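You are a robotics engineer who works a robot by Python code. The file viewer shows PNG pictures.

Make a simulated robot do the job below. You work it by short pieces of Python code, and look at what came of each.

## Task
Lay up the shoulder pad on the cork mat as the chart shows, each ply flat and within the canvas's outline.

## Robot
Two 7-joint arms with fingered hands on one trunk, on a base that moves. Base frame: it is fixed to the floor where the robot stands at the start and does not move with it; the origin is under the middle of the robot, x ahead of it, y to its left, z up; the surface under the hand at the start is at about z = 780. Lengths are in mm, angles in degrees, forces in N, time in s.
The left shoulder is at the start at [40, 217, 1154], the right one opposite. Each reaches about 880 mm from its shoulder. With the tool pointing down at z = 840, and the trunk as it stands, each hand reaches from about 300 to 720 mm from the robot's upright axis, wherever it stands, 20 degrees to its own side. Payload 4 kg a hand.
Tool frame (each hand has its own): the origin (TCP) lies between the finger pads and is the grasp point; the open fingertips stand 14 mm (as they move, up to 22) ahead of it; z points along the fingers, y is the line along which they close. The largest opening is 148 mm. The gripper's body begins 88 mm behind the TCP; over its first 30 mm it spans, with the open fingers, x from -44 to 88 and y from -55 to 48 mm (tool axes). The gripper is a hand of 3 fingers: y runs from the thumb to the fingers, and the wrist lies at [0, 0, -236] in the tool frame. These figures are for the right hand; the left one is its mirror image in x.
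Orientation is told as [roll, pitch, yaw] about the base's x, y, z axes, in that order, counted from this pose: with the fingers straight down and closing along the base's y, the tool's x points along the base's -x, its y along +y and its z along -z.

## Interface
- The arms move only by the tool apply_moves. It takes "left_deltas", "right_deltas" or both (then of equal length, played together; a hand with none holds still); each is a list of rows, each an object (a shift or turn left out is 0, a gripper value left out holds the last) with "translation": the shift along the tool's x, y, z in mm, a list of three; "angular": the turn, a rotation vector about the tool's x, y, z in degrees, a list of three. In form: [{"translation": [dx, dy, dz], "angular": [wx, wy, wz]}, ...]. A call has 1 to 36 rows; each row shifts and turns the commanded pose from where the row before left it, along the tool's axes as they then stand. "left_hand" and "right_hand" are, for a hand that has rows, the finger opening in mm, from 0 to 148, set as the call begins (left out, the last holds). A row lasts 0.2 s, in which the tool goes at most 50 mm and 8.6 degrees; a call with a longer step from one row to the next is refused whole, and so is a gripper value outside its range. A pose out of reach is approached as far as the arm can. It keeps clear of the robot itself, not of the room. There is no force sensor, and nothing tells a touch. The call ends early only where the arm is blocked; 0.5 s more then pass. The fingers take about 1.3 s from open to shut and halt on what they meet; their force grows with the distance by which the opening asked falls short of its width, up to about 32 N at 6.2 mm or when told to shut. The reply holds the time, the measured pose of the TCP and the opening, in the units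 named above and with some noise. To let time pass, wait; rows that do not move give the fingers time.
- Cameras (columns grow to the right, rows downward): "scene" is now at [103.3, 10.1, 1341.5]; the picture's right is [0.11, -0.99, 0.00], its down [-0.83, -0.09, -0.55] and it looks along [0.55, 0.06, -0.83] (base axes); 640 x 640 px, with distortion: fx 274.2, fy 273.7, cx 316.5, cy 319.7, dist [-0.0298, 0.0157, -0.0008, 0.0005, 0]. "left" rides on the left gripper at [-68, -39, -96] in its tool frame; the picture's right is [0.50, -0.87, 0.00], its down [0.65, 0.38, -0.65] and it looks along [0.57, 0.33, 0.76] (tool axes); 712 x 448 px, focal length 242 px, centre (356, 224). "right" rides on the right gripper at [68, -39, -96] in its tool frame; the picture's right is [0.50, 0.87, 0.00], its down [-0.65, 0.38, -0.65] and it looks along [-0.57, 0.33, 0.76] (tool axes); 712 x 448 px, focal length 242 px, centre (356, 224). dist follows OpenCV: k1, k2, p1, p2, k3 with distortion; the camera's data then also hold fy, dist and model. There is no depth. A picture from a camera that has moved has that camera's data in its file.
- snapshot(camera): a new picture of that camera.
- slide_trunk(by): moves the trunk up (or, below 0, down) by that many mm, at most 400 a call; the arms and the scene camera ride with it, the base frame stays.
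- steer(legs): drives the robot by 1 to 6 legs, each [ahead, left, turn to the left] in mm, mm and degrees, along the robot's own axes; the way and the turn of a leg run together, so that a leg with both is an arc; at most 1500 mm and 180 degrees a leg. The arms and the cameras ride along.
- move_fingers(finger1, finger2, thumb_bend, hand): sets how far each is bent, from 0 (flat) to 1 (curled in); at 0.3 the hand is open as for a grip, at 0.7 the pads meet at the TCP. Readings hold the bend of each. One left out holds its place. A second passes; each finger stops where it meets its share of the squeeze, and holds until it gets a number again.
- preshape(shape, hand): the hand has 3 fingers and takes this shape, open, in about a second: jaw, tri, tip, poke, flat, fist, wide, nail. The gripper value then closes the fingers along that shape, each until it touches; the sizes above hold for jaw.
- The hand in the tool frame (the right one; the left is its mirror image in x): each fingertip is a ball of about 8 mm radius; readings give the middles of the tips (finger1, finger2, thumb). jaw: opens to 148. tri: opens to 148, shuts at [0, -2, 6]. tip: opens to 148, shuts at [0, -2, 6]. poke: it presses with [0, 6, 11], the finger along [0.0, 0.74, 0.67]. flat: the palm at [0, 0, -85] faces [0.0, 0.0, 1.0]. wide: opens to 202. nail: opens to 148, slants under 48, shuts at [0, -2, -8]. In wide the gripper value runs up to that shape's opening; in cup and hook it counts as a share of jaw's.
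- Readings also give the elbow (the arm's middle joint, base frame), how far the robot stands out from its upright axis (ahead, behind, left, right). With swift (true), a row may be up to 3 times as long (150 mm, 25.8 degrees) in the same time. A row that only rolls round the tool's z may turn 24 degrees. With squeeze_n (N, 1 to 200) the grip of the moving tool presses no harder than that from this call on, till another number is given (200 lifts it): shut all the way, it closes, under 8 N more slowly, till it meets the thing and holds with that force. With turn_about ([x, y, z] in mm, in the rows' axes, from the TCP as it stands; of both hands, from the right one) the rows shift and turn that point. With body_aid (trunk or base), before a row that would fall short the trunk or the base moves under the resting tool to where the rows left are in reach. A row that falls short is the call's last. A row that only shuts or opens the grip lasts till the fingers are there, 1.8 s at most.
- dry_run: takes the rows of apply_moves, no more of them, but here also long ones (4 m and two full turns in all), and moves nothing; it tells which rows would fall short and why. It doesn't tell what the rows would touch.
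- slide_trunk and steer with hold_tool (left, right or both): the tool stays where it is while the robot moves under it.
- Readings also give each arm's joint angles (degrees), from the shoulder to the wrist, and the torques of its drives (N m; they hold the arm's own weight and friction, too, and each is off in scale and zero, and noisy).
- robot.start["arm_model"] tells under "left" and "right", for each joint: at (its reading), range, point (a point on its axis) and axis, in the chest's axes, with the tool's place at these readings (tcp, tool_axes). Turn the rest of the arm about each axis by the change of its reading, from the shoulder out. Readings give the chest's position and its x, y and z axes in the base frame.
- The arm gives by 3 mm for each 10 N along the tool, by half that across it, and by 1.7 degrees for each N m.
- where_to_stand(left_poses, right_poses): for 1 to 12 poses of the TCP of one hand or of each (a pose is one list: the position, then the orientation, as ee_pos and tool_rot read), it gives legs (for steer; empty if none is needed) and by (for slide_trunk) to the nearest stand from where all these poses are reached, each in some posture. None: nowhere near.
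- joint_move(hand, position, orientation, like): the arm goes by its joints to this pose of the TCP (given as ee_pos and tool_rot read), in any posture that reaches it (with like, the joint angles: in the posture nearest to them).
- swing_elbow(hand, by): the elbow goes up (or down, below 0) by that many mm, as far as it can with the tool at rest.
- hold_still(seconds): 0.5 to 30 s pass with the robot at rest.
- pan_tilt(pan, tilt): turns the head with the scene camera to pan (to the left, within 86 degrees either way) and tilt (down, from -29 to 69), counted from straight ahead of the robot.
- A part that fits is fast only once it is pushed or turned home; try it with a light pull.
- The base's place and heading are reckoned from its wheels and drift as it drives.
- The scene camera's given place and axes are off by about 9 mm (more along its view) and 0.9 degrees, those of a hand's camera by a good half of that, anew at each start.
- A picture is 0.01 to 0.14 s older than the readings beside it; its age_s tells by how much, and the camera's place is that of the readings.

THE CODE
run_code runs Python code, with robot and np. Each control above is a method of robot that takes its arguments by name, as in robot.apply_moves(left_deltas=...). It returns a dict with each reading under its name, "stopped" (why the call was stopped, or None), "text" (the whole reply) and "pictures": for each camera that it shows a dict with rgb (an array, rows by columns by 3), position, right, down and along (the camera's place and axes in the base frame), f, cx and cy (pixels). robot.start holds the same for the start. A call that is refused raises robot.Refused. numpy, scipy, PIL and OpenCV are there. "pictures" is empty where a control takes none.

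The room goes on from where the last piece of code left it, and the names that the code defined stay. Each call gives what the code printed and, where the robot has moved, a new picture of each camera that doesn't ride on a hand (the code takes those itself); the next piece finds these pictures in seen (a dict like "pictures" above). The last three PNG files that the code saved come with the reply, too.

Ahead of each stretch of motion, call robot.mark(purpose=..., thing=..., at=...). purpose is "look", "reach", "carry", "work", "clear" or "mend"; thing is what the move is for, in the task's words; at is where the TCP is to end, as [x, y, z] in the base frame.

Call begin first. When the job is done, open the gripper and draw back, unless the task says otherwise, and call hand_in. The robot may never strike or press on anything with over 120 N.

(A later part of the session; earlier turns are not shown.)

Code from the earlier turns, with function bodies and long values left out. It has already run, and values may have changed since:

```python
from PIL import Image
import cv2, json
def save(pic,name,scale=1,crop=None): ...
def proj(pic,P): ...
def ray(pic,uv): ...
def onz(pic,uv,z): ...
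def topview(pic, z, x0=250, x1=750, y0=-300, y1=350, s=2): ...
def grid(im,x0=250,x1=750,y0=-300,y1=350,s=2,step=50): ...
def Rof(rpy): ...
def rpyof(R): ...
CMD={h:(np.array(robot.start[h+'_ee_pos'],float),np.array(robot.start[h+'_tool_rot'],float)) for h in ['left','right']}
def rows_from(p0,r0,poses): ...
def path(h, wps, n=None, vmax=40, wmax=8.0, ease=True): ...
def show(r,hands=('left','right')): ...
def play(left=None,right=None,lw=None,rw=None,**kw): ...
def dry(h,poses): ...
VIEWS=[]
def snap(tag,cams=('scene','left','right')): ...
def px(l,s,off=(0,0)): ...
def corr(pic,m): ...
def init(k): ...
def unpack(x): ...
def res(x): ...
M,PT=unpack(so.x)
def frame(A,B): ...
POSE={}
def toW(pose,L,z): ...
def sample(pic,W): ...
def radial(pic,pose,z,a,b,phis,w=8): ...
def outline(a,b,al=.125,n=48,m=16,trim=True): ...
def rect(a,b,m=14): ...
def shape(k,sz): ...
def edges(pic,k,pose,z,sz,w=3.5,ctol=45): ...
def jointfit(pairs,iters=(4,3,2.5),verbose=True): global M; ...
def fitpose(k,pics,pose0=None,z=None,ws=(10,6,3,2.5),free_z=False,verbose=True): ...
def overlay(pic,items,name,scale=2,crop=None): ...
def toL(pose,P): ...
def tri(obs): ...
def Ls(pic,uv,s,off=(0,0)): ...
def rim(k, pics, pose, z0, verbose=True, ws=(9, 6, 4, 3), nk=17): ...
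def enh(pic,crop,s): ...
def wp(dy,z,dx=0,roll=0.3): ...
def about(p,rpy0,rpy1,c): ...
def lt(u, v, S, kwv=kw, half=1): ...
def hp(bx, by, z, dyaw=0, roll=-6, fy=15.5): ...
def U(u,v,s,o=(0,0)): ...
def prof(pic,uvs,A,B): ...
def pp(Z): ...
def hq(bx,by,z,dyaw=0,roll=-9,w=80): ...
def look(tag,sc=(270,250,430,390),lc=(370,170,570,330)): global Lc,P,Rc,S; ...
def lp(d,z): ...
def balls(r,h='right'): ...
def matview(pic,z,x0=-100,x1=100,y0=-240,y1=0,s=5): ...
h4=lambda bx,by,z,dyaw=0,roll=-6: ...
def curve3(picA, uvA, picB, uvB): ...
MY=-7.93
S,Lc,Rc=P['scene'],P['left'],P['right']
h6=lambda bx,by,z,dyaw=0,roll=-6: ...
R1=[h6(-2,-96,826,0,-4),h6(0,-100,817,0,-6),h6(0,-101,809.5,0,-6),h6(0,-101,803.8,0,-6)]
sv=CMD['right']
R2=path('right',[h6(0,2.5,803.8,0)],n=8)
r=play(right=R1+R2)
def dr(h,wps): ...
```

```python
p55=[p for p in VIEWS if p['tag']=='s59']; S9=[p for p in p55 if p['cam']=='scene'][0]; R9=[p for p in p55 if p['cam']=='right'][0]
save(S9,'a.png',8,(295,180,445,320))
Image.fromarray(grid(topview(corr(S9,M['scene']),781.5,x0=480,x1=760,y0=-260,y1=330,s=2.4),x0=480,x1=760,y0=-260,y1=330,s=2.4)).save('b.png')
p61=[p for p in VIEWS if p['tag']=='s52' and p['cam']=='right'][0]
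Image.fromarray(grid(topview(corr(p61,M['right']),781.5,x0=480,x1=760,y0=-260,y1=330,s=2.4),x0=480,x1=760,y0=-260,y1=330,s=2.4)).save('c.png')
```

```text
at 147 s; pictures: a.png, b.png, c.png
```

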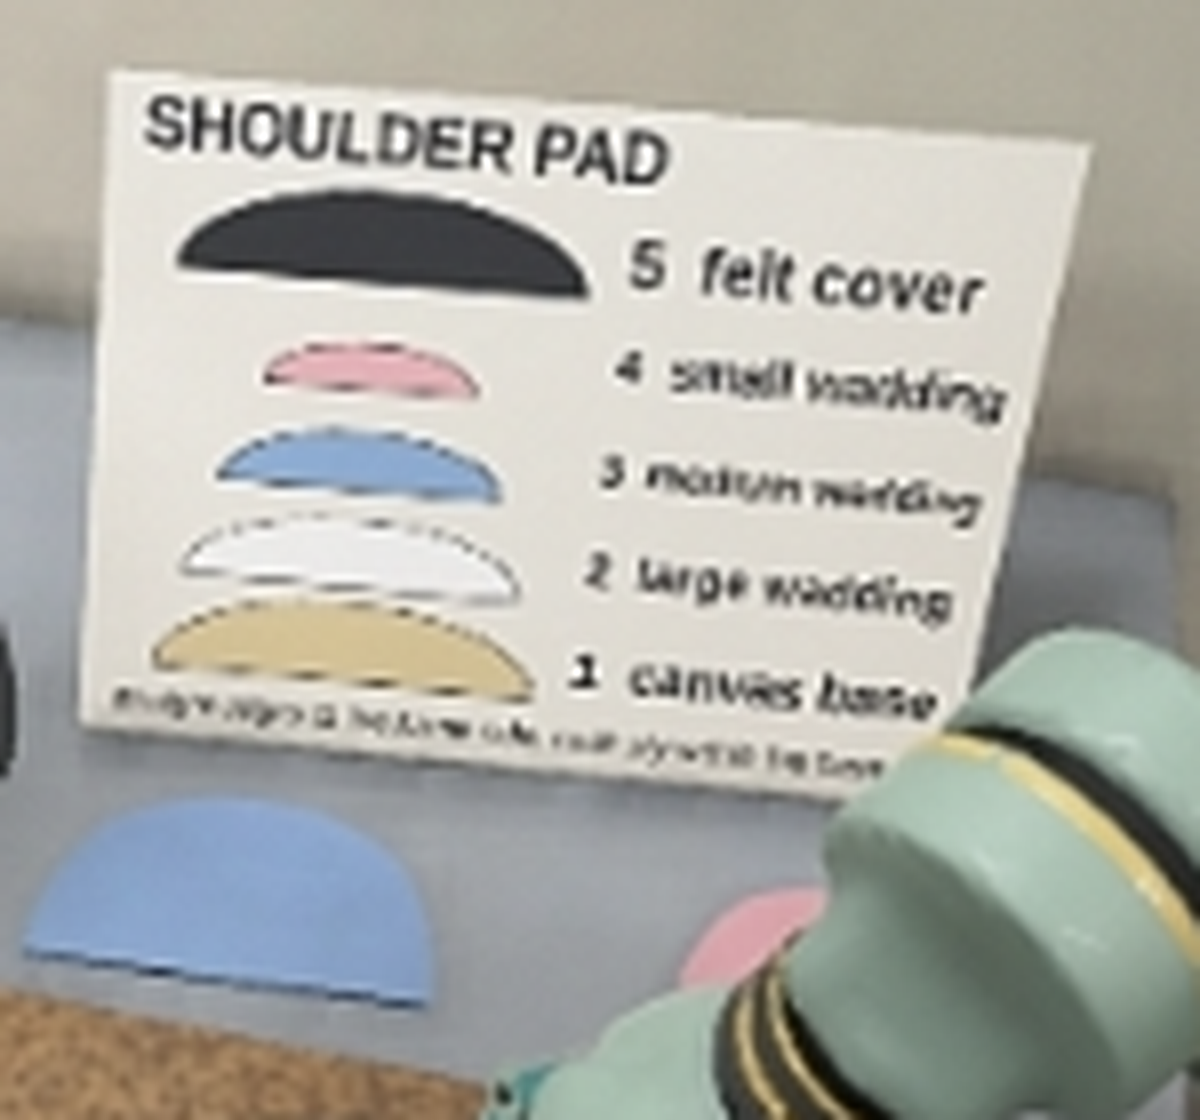

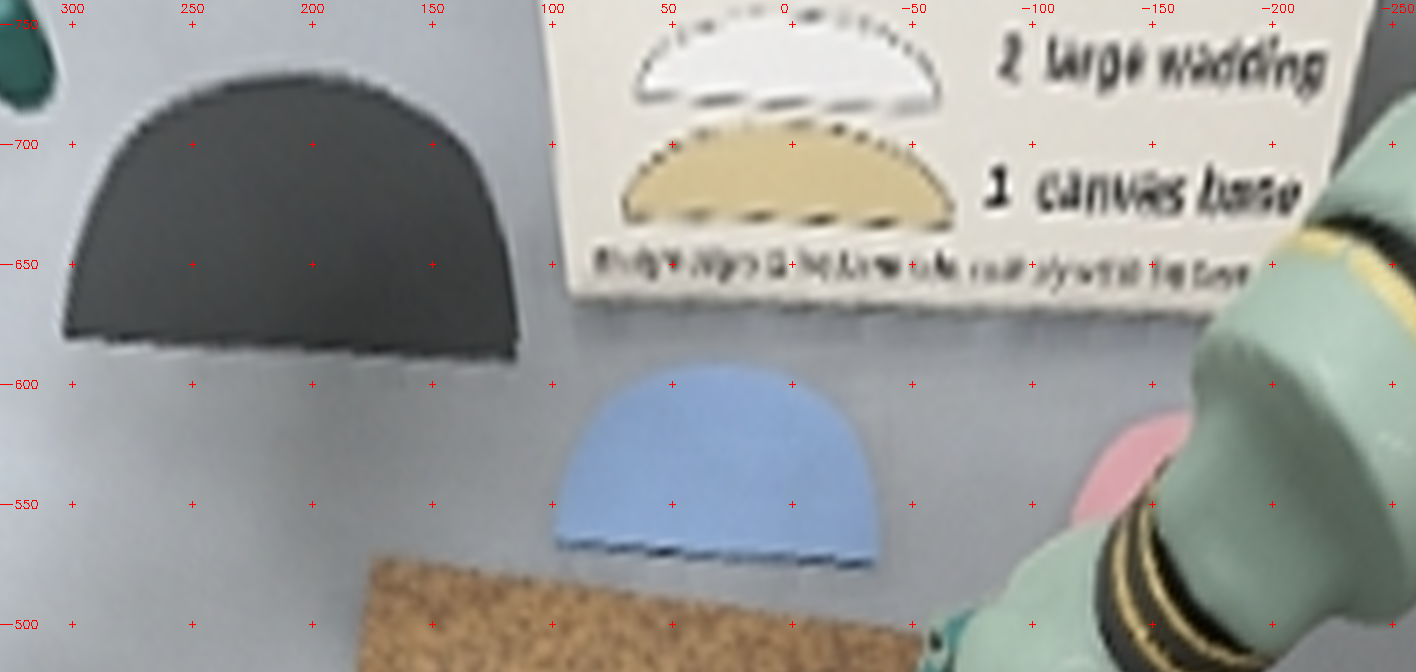

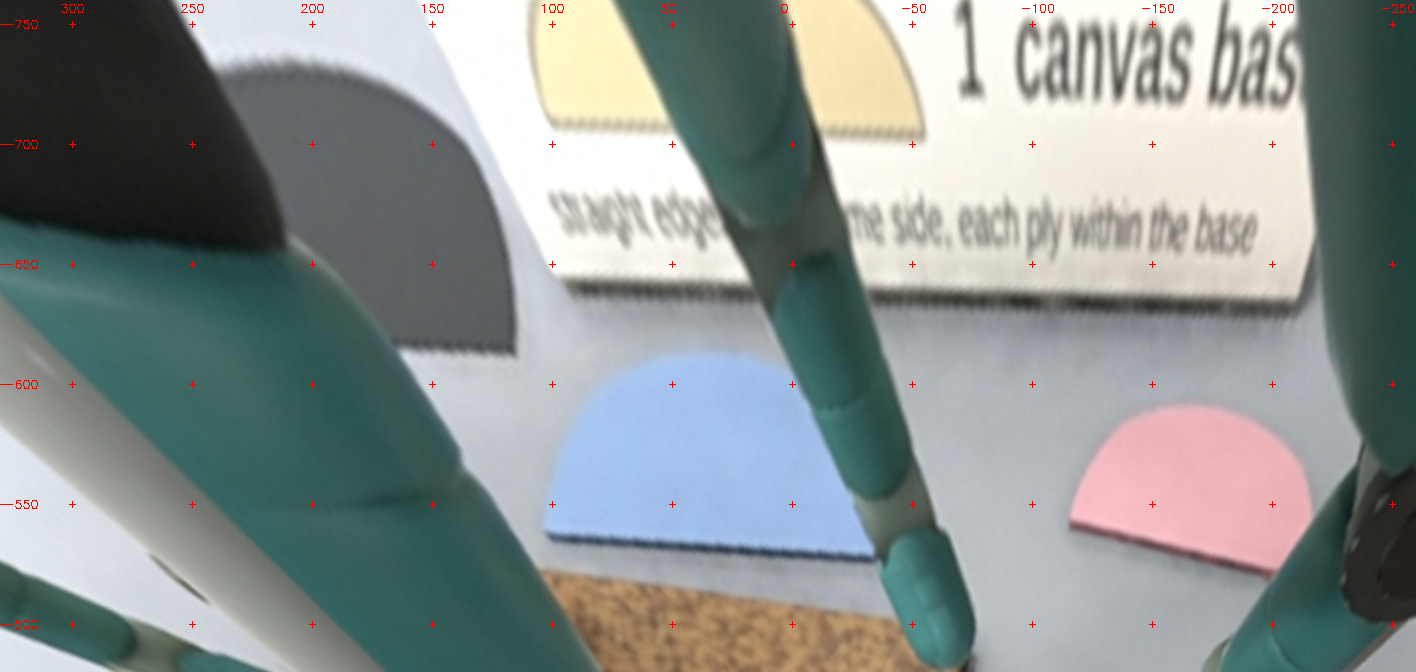

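```python
def bowpose(pose,z,fy,gap=9.0,roll=0,side=0,off=(0.9,0.6,0)):
    # fingers' line 'gap' mm short of the straight edge, thumb towards the apex
    return (toW(pose,[-gap+fy,side],z)+np.array(off),np.array([roll,0,pose[2]+90.]))
pb=bowpose(POSE['b'],842,20.8)
robot.mark(purpose='reach',thing='medium wadding',at=[float(v) for v in bowpose(POSE['b'],794,20.8)[0]])
p0=CMD['right'][0]
ps=path('right',[(p0+[0,0,28],[-4,0,-4]),([470,36,868],[0,0,40]),pb],vmax=40,wmax=7.5)
print(len(ps)); r=play(right=ps,rw=67); show(r,['right'])
look('s63'); Image.fromarray(matview(S,793,y0=-120,y1=120)).save('a.png'); save(Lc,'b.png',6,(330,170,510,310))
```

```text
14
t 150.8 stopped None base [-1.5, -2.1, -0.2] chest [6.7, 1.3, 1155.5]
right [539.4, 31.8, 842.6] [0.1, 0.2, 86.1] cmd [540.9  31.8 842. ] [ 0.   0.  86.1] w 67.3 bend [0.52, 0.52, 0.52] tips [[36.3, 21.0, 6.1], [-35.6, 20.6, 6.2], [0.3, -41.6, 5.5]]
   q [86.0, 4.0, -97.9, 72.2, -121.2, 97.2, 43.0] tq [21.51, -0.05, 8.62, 1.26, -0.05, -0.15, 0.22] elbow [403.5, -215.1, 1124.4]
at 151 s; pictures: scene, c.png, a.png, b.png
```

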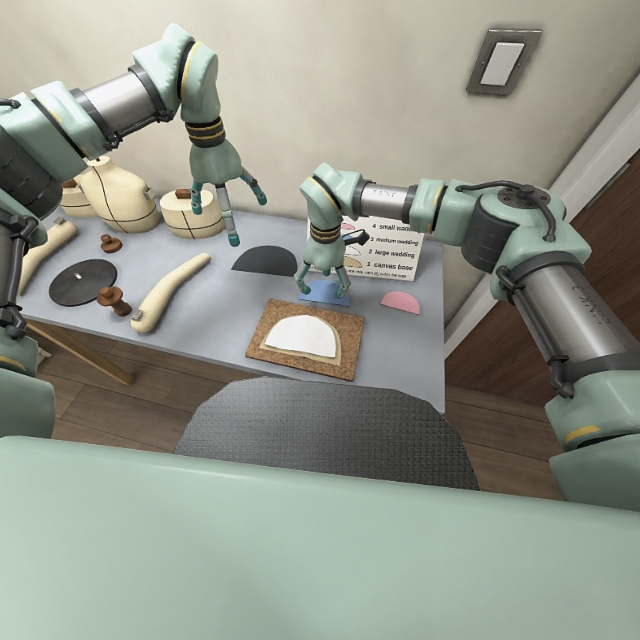

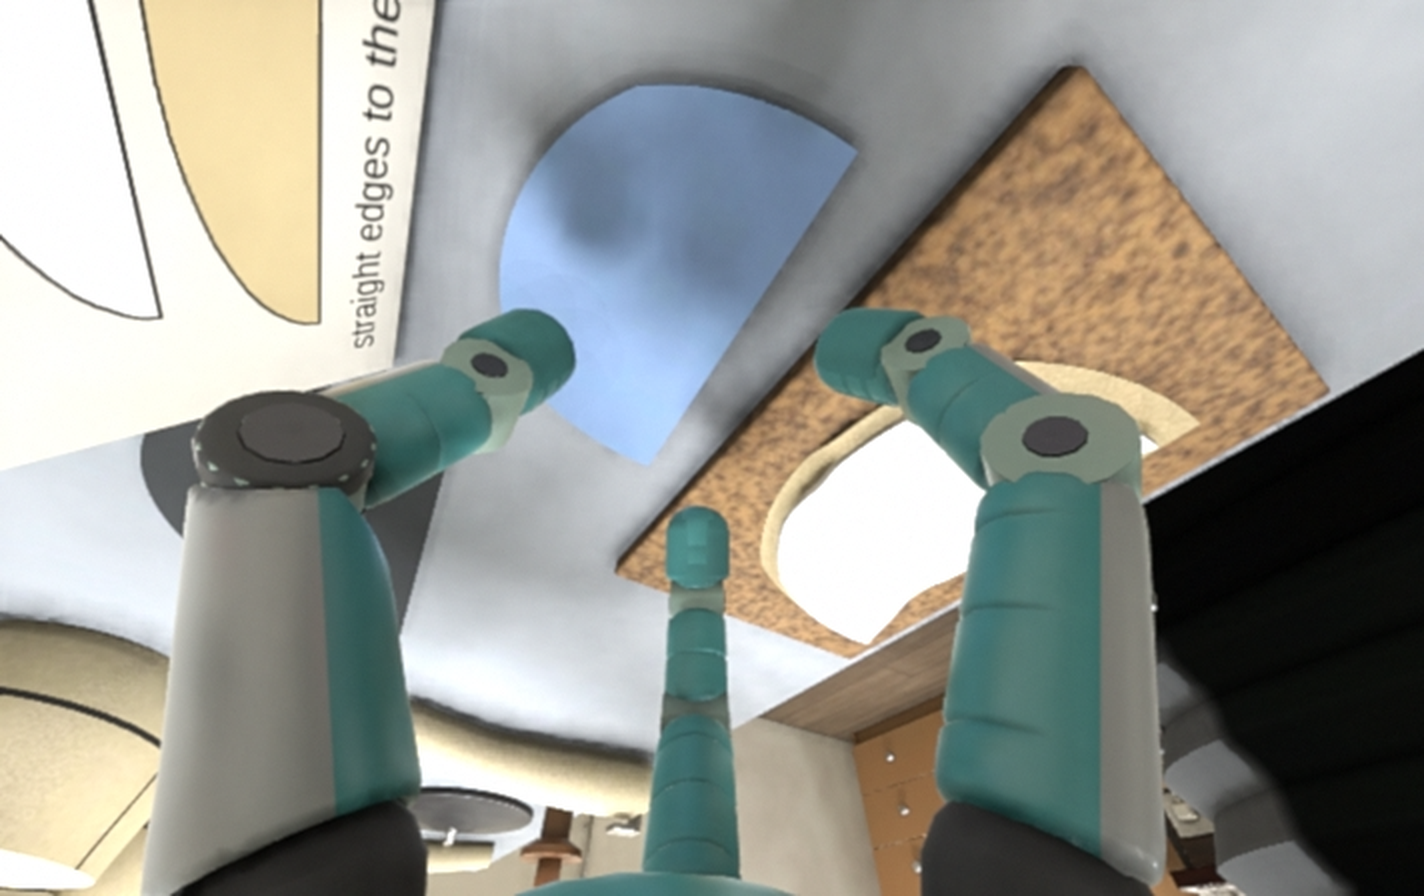

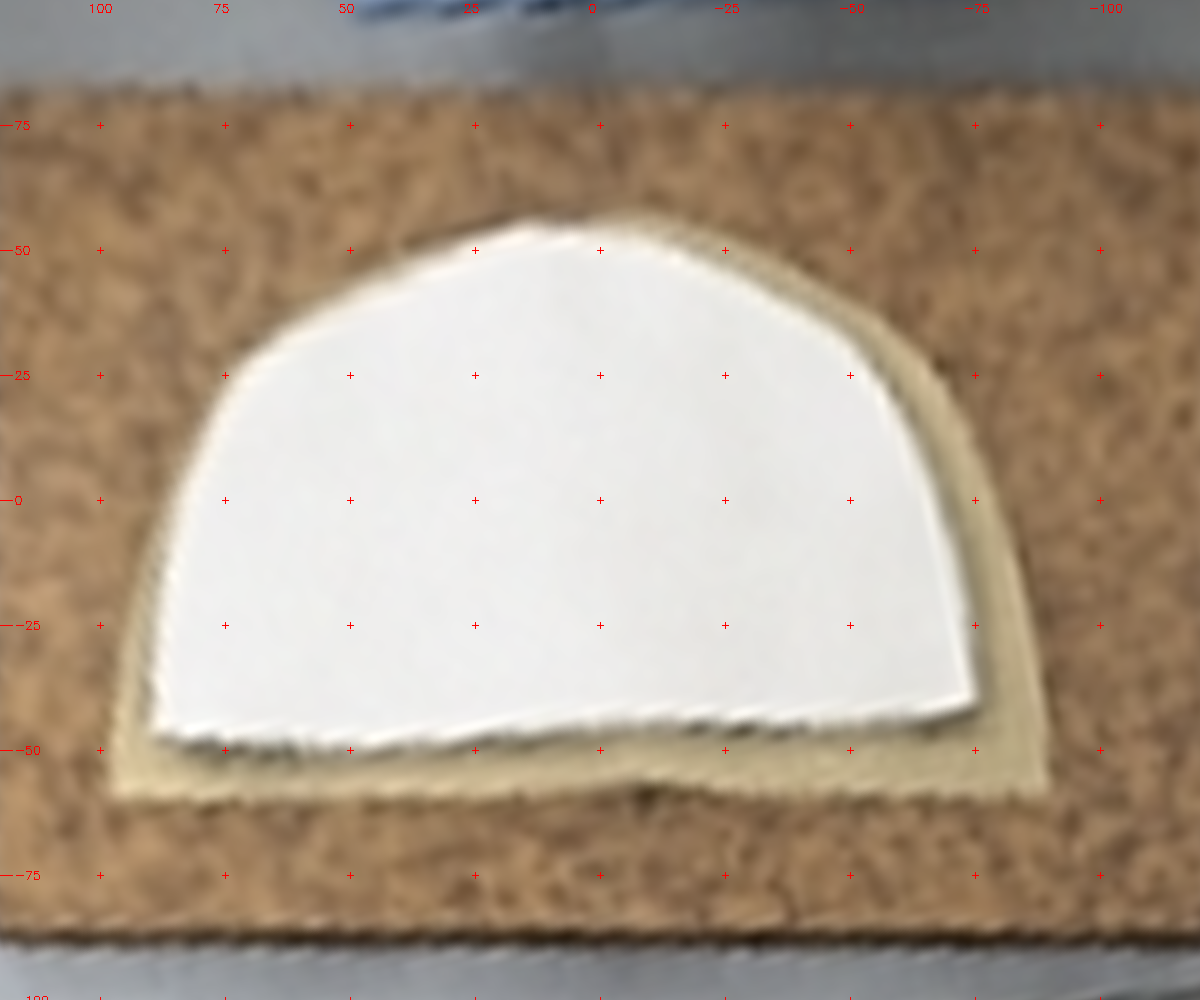

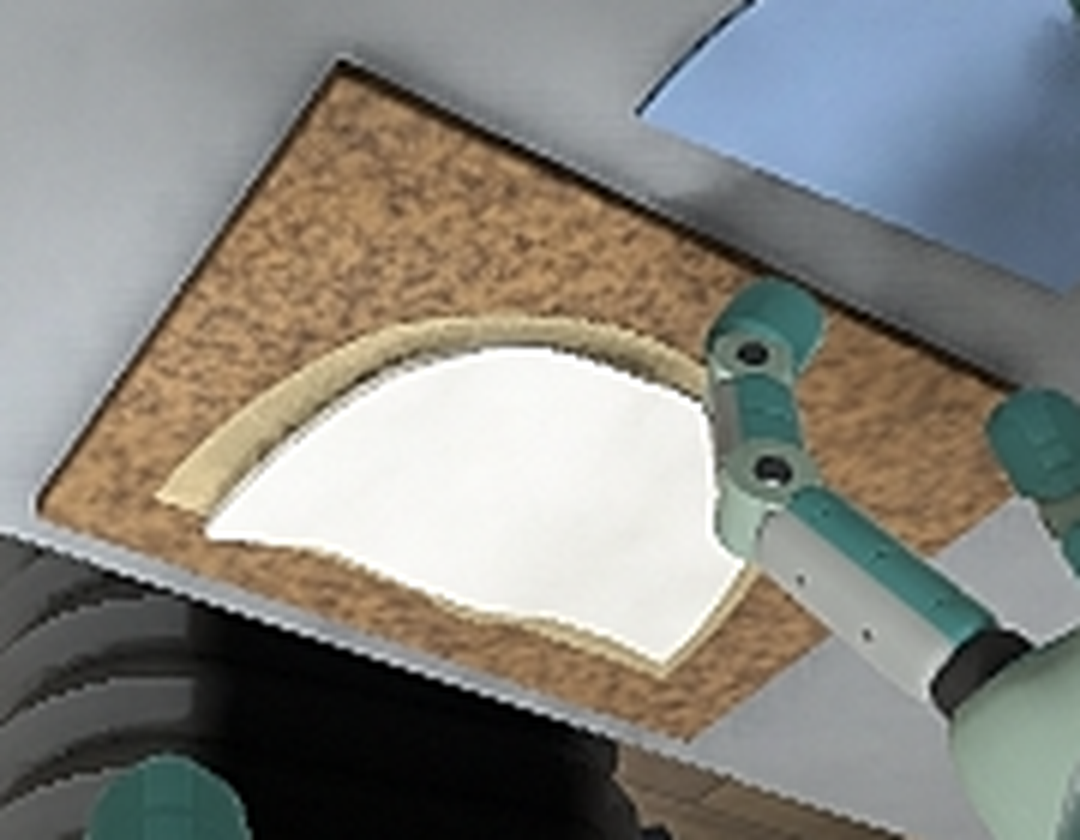

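```python
pm=fitpose('m',[S,Lc,Rc],ws=(6,4,3,2.5))
c0=np.r_[toW(POSE['m'],[-57.5,3.5],0)[:2],MY]
pc=fitpose('c',[S,Lc,Rc],pose0=c0,z=792,ws=(5,3,2.5))
pw=fitpose('w',[S,Lc,Rc],pose0=np.r_[toW(pc,[10,2],0)[:2],MY+1],z=799,ws=(6,4,3,2.5),free_z=True)
print('white in canvas',toL(pc,pw),pw[2]-pc[2])
Wc=rim('c',[S,Lc,Rc],pc,792); Ww=rim('w',[S,Lc,Rc],pw,798)
wl=tri([(S,(0,0))]) if False else None
pbm=fitpose('b',[Rc],ws=(6,4,3,2.5)); fitpose('b',[Lc],ws=(6,4,3,2.5))
def drawW(pic,Ws,name,scale,crop):
    q=corr(pic,M[pic['cam']]); im=cv2.resize(pic['rgb'],None,fx=scale,fy=scale,interpolation=cv2.INTER_CUBIC)
    for W in Ws:
        for u in (proj(q,W)+.5)*scale-.5: cv2.circle(im,tuple(int(v) for v in np.round(u)),1,(255,0,0),-1)
    Image.fromarray(im[crop[1]*scale:crop[3]*scale,crop[0]*scale:crop[2]*scale]).save(name)
drawW(S,[Wc,Ww],'a.png',10,(245,300,365,385)); drawW(Lc,[Wc,Ww],'b.png',8,(340,205,470,300)); drawW(Rc,[Wc,Ww],'c.png',5,(370,165,620,335))
```

```text
m pose [420.29  61.71  -8.21] z 790.4 n [56, 40, 42] mad px 0.31 p90 0.96
c pose [362.59  74.38  -8.17] z 792 n [24, 27, 31] mad px 0.39 p90 1.12
w pose [372.76  74.4   -5.51] z 800.5 n [64, 53, 37] mad px 0.44 p90 1.7
white in canvas [10.06  1.46] 2.6608697472781166
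arc  y [-95 -94 -90 -85 -77 -68 -55 -41 -27 -12   2  17  32  46  59  72  80  87  92  95]
     z [792.6 792.7 793.1 793.4 793.5 793.3 792.5 792.1 793.5 793.8 792.4 791.3 791.  791.1 791.2 791.7 791.6 791.5 791.7 792. ]
edge y [ 89  80  71  62  52  43  34  25  16   7  -2 -11 -21 -30 -39 -48 -57 -66 -75 -84]
     z [791.7 792.5 793.3 793.7 793.6 793.2 792.9 792.8 793.1 794.3 796.  797.5 797.1 795.2 793.7 793.2 793.4 793.1 792.7 792.6]
arc  y [-83 -82 -78 -74 -67 -59 -48 -36 -23 -11   2  15  27  40  51  62  70  75  80  82]
     z [800.  795.6 798.3 803.8 805.3 801.7 798.  798.5 800.1 801.8 802.3 800.3 798.4 798.2 799.6 800.8 802.7 804.1 805.  805.9]
edge y [ 77  69  61  53  46  38  30  22  14   6  -2 -10 -18 -26 -34 -42 -50 -57 -65 -73]
     z [806.3 804.7 802.7 800.6 798.9 797.9 798.4 799.7 800.8 800.7 800.4 800.7 800.9 800.1 797.8 795.9 795.4 795.6 796.4 798.1]
b pose [526.63  32.11  -4.11] z 784.8 n [57] mad px 0.3 p90 0.75
b pose [528.68  32.31  -3.58] z 784.8 n [39] mad px 0.1 p90 0.31
at 151 s; pictures: a.png, b.png, c.png
```

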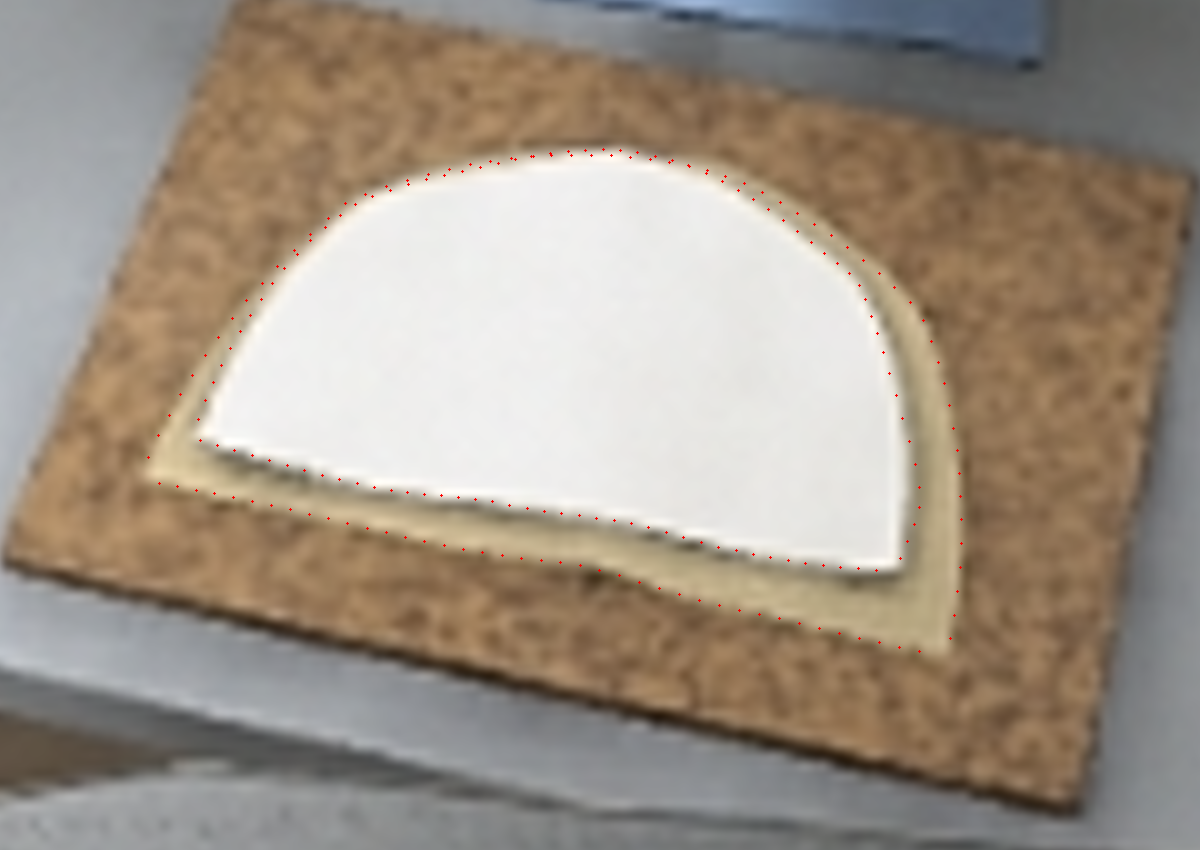

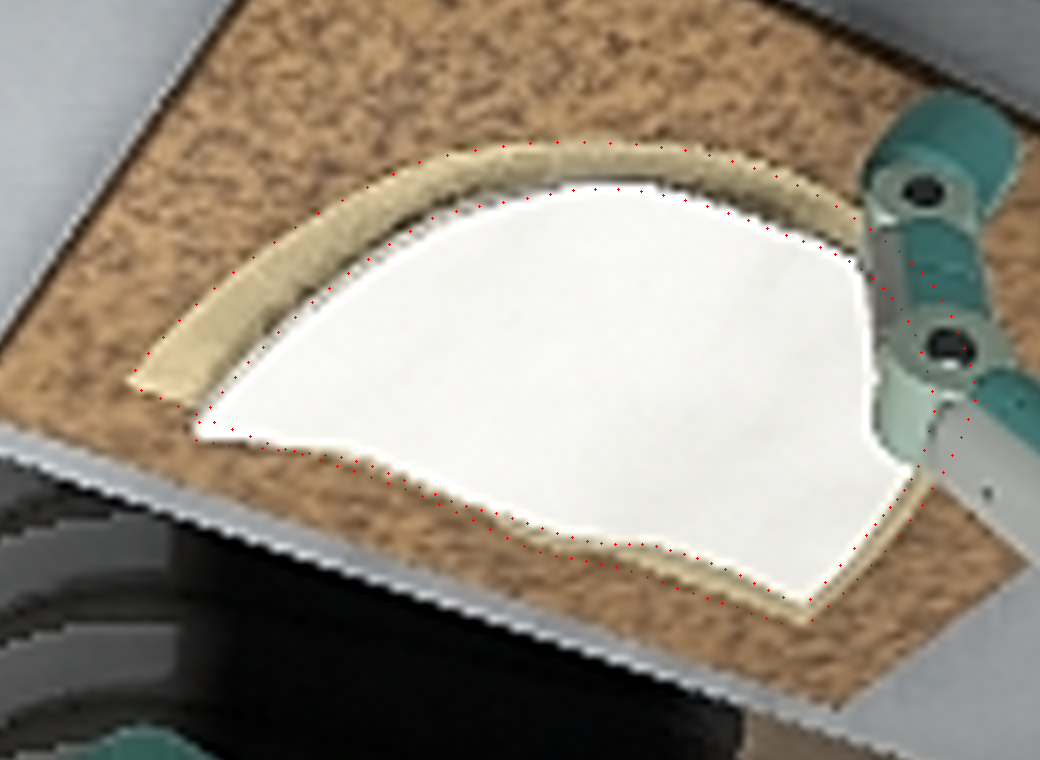

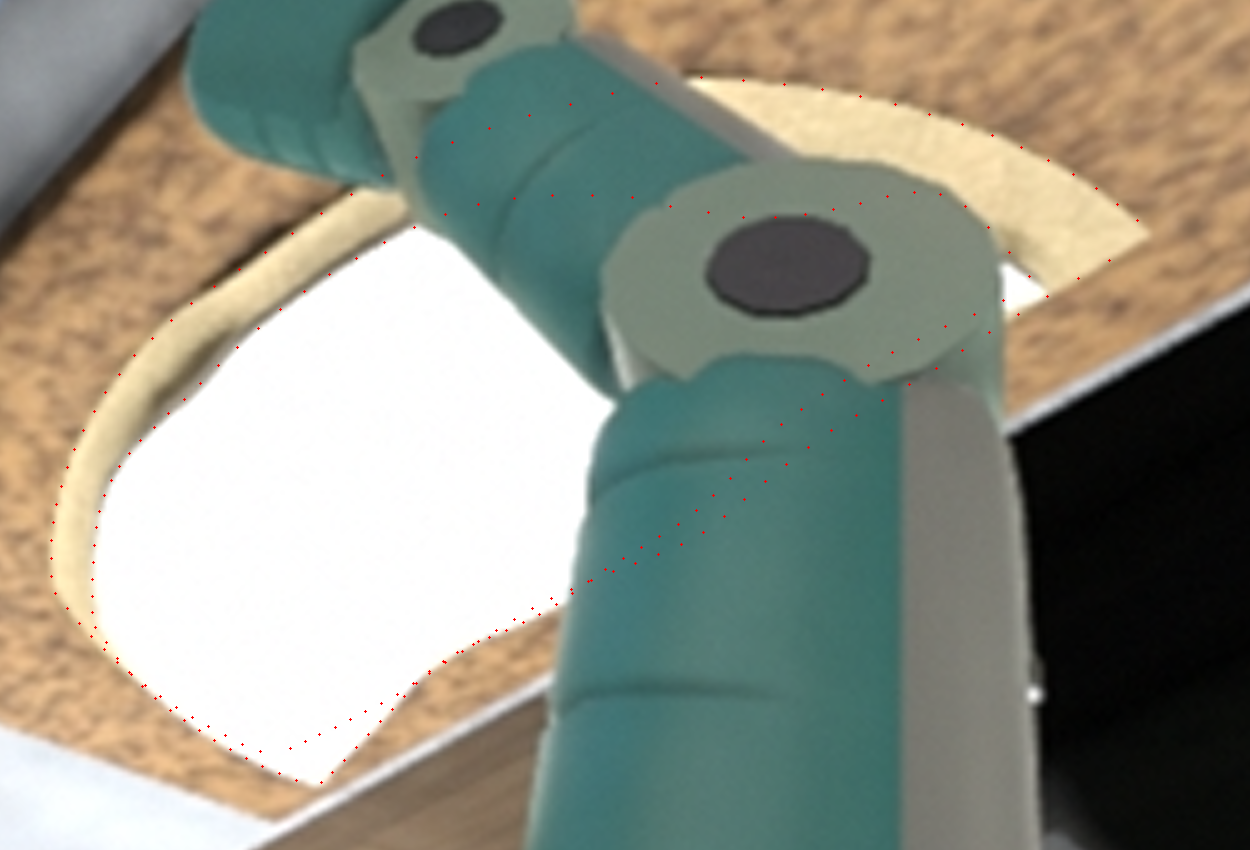

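```python
POSE['c']=pc; POSE['w']=pw; POSE['m']=np.array([421.0,61.2,-8.0]); MY=-8.0
POSE['b']=np.array([526.8,32.1,-4.0])
off=(1.4,0,0)
robot.mark(purpose='reach',thing='medium wadding',at=[float(v) for v in bowpose(POSE['b'],793.5,20.8,off=off)[0]])
r=robot.move_fingers(thumb_bend=0.338,hand='right')
r=play(right=[bowpose(POSE['b'],z,20.8,off=off) for z in (832,817,805,798,794.5,793.3)]); show(r,['right'])
def ballsP(r,pose,h='right'):
    tp=np.array(r[h+'_fingertips']); W=np.array(r[h+'_ee_pos'])+tp@Rof(r[h+'_tool_rot']).T
    print('balls',np.round(np.array([np.r_[toL(pose,w),w[2]] for w in W]),1).tolist()); return W
ballsP(r,POSE['b'])
look('s64',sc=(270,230,390,330),lc=(400,130,600,290))
```

```text
t 153.6 stopped None base [-1.5, -2.1, -0.2] chest [6.4, 1.3, 1155.5]
right [540.5, 31.4, 796.1] [0.1, 0.1, 86.1] cmd [540.   31.3 793.3] [ 0.  0. 86.] w 91.9 bend [0.52, 0.52, 0.34] tips [[36.3, 21.0, 6.1], [-35.6, 20.6, 6.2], [-0.1, -79.1, 6.3]]
   q [81.1, 3.3, -99.1, 69.2, -123.0, 93.0, 43.5] tq [19.27, -0.94, 7.38, 1.05, -0.11, -0.31, 0.13] elbow [401.2, -205.9, 1096.2]
balls [[-7.2, -36.1, 790.1], [-7.0, 35.8, 789.9], [92.8, 0.5, 789.7]]
at 154 s; pictures: scene, a.png, b.png, c.png
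```

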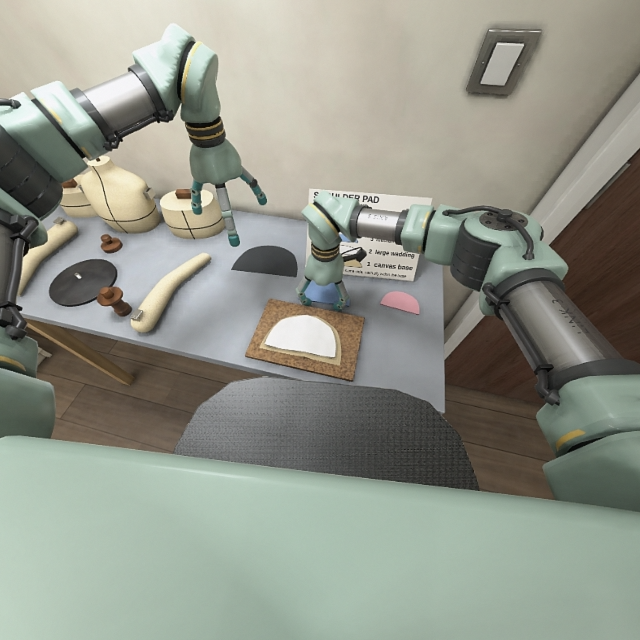

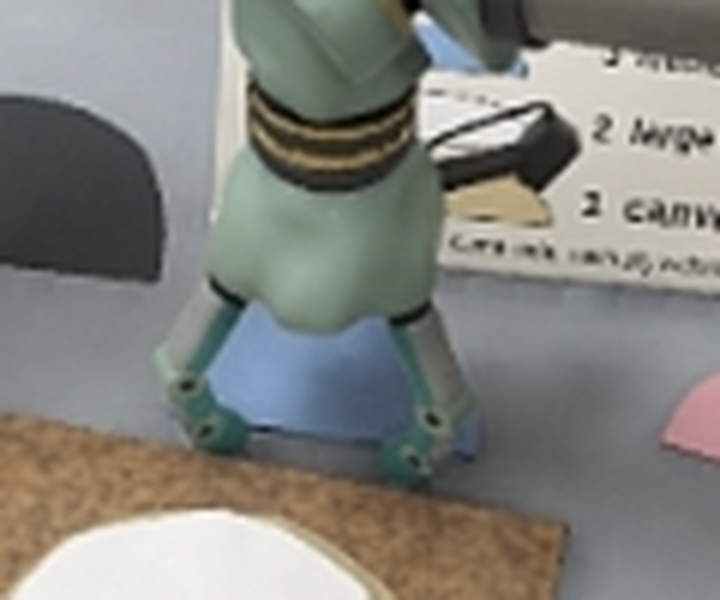

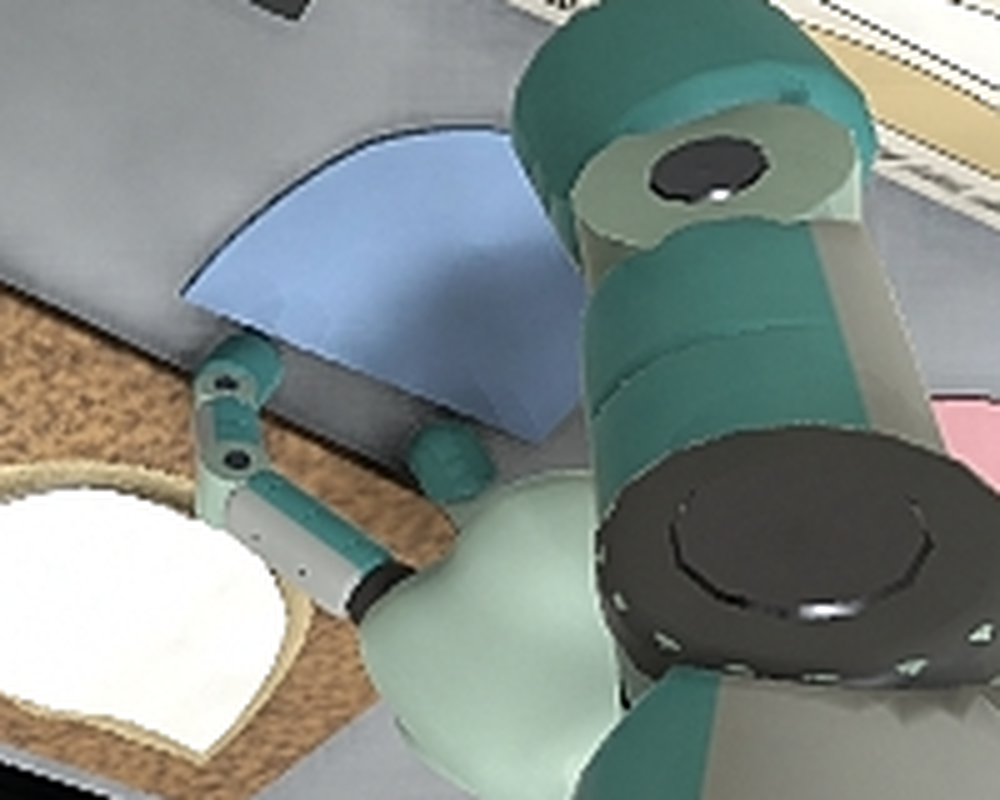

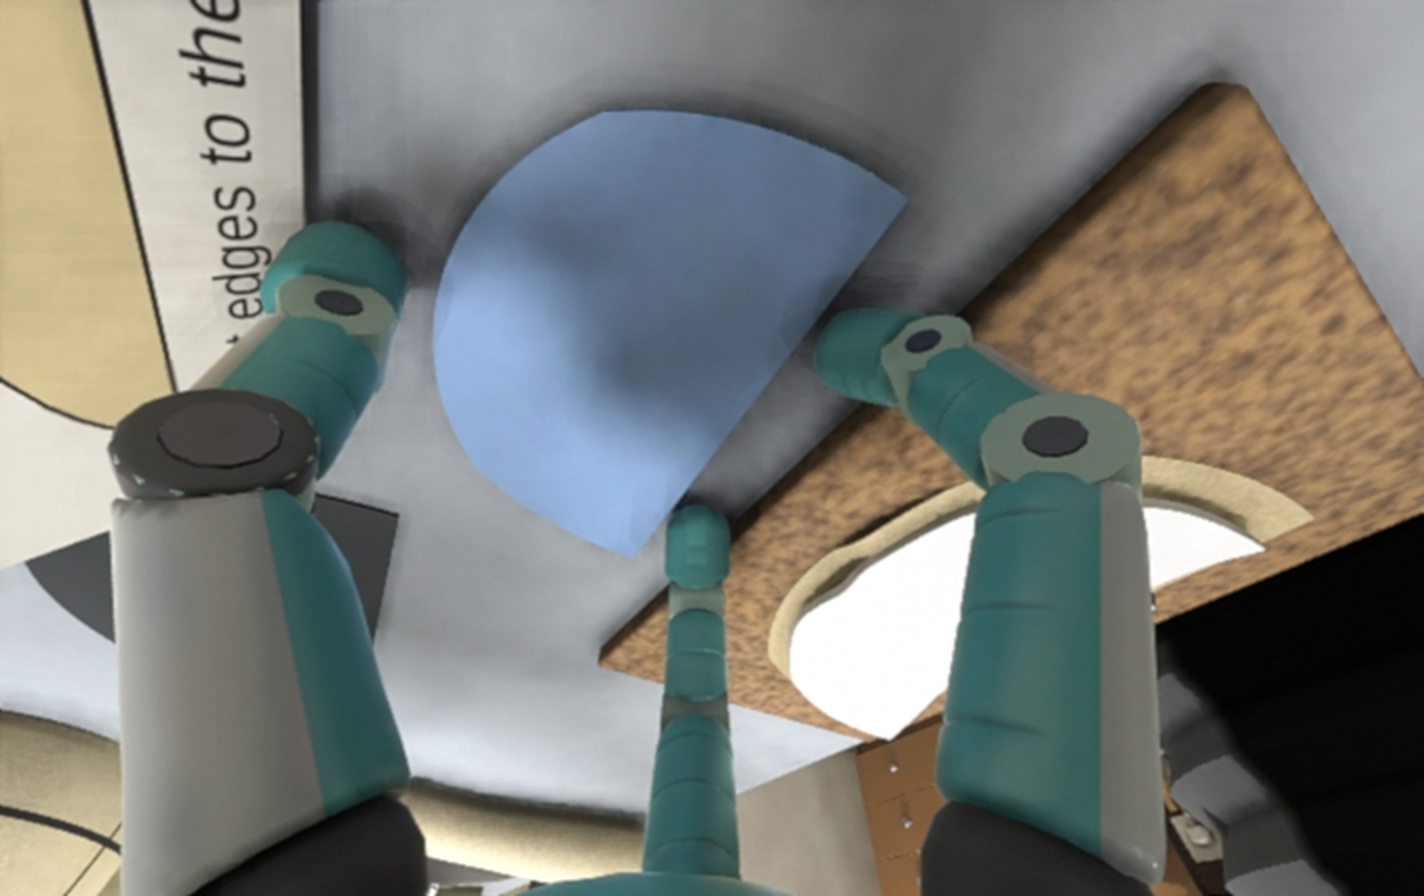

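```python
robot.mark(purpose='reach',thing='medium wadding',at=[float(v) for v in CMD['right'][0]])
r=robot.move_fingers(thumb_bend=0.42,hand='right'); show(r,['right']); ballsP(r,POSE['b'])
look('s65',sc=(270,230,390,330),lc=(400,130,600,290))
```

```text
t 154.4 stopped None base [-1.5, -2.1, -0.2] chest [6.3, 1.3, 1155.5]
right [540.6, 31.4, 796.1] [0.2, 0.1, 86.1] cmd [540.   31.3 793.3] [ 0.  0. 86.] w 74.7 bend [0.52, 0.52, 0.43] tips [[36.3, 21.0, 6.1], [-35.6, 20.6, 6.2], [-0.1, -61.1, 6.5]]
   q [81.1, 3.2, -99.1, 69.1, -122.9, 93.0, 43.3] tq [19.61, -0.86, 7.29, 1.29, -0.14, -0.28, 0.15] elbow [401.2, -205.9, 1096.2]
balls [[-7.1, -36.1, 790.1], [-6.9, 35.8, 789.9], [74.9, 0.5, 789.4]]
at 154 s; pictures: scene, a.png, b.png, c.png
```

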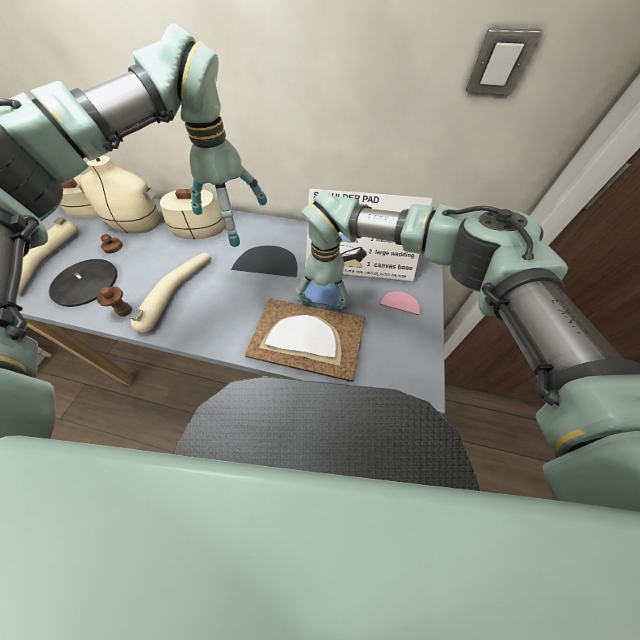

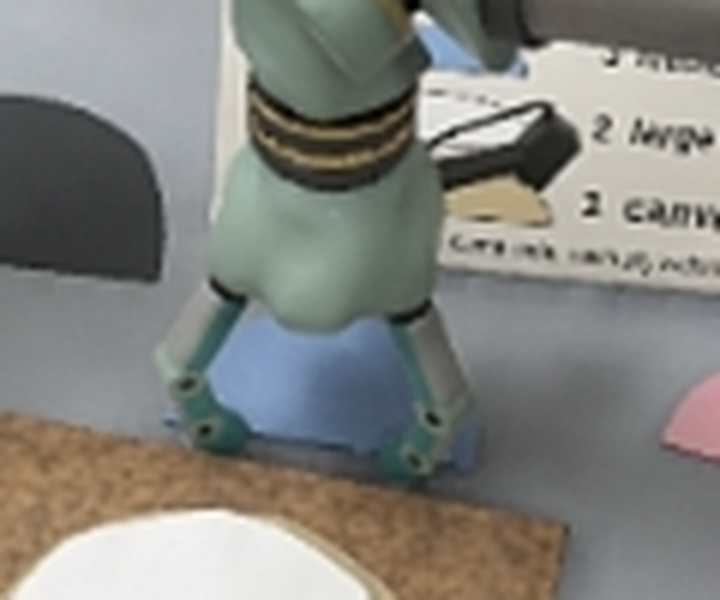

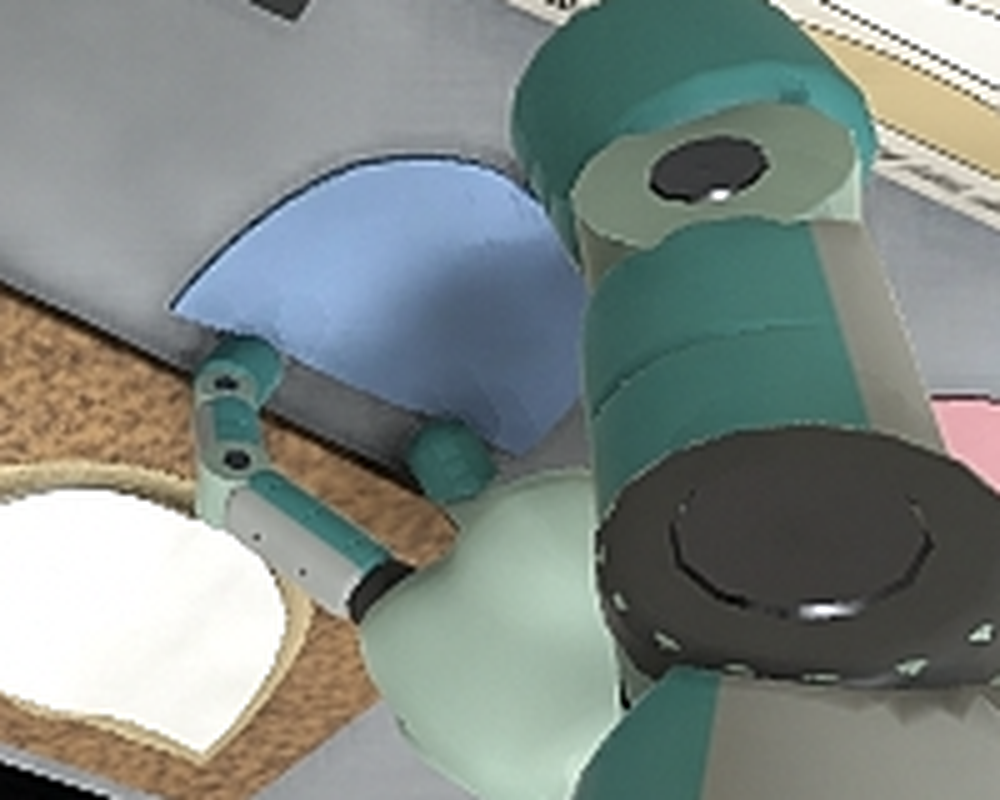

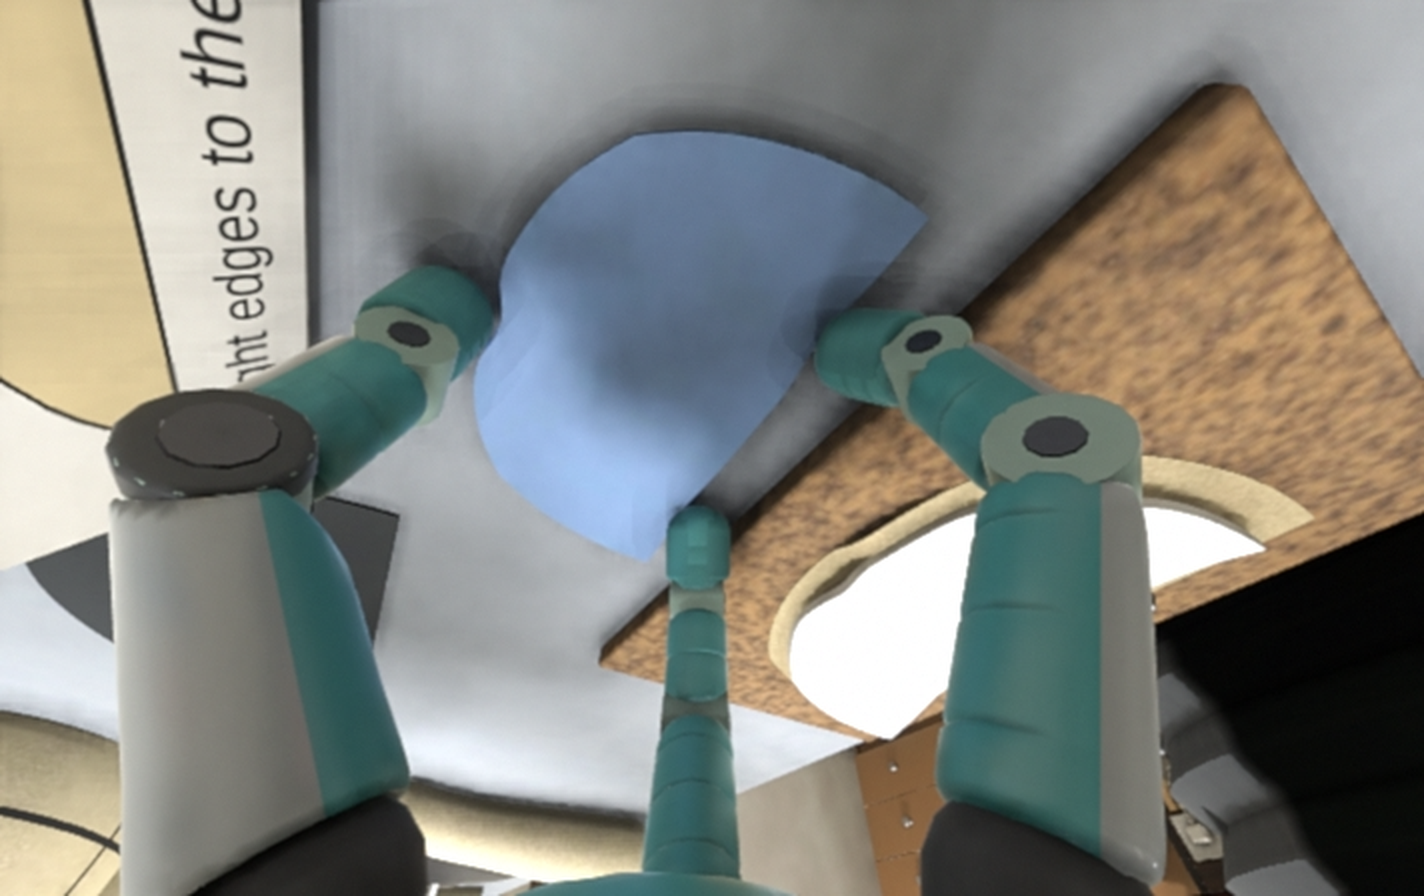

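```python
P=snap('s66'); S,Lc,Rc=P['scene'],P['left'],P['right']
pb2=fitpose('b',[S,Lc,Rc],pose0=POSE['b']+[-4,0,0],ws=(6,4,3))
Wb=rim('b',[S,Lc,Rc],pb2,784.8,ws=(6,4,3))
def stretch(pic,crop,s,lo,hi):
    a=enh(pic,crop,s).astype(float); return np.clip((a-lo)/(hi-lo)*255,0,255).astype(np.uint8)
Image.fromarray(stretch(Rc,(170,50,490,300),4,60,230)).save('c.png'); Image.fromarray(stretch(Lc,(425,150,530,230),11,60,230)).save('b.png')
```

```text
b pose [520.72  33.15  -4.48] z 784.8 n [24, 31, 35] mad px 0.81 p90 1.99
arc  y [-68 -66 -64 -60 -55 -48 -39 -29 -19  -9   2  12  22  32  42  51  57  61  65  67]
     z [784.3 785.  785.  784.3 784.3 785.1 785.4 785.1 784.5 783.8 782.8 781.8 781.3 781.8 782.8 783.3 783.8 784.  784.3 784.4]
edge y [ 63  56  50  44  37  31  24  18  11   5  -2  -8 -15 -21 -27 -34 -40 -47 -53 -60]
     z [787.6 787.2 784.7 780.8 781.8 785.2 786.4 786.7 787.  787.2 787.3 787.3 787.2 786.4 784.3 783.  783.8 784.9 785.8 786. ]
at 154 s; pictures: c.png, b.png
```

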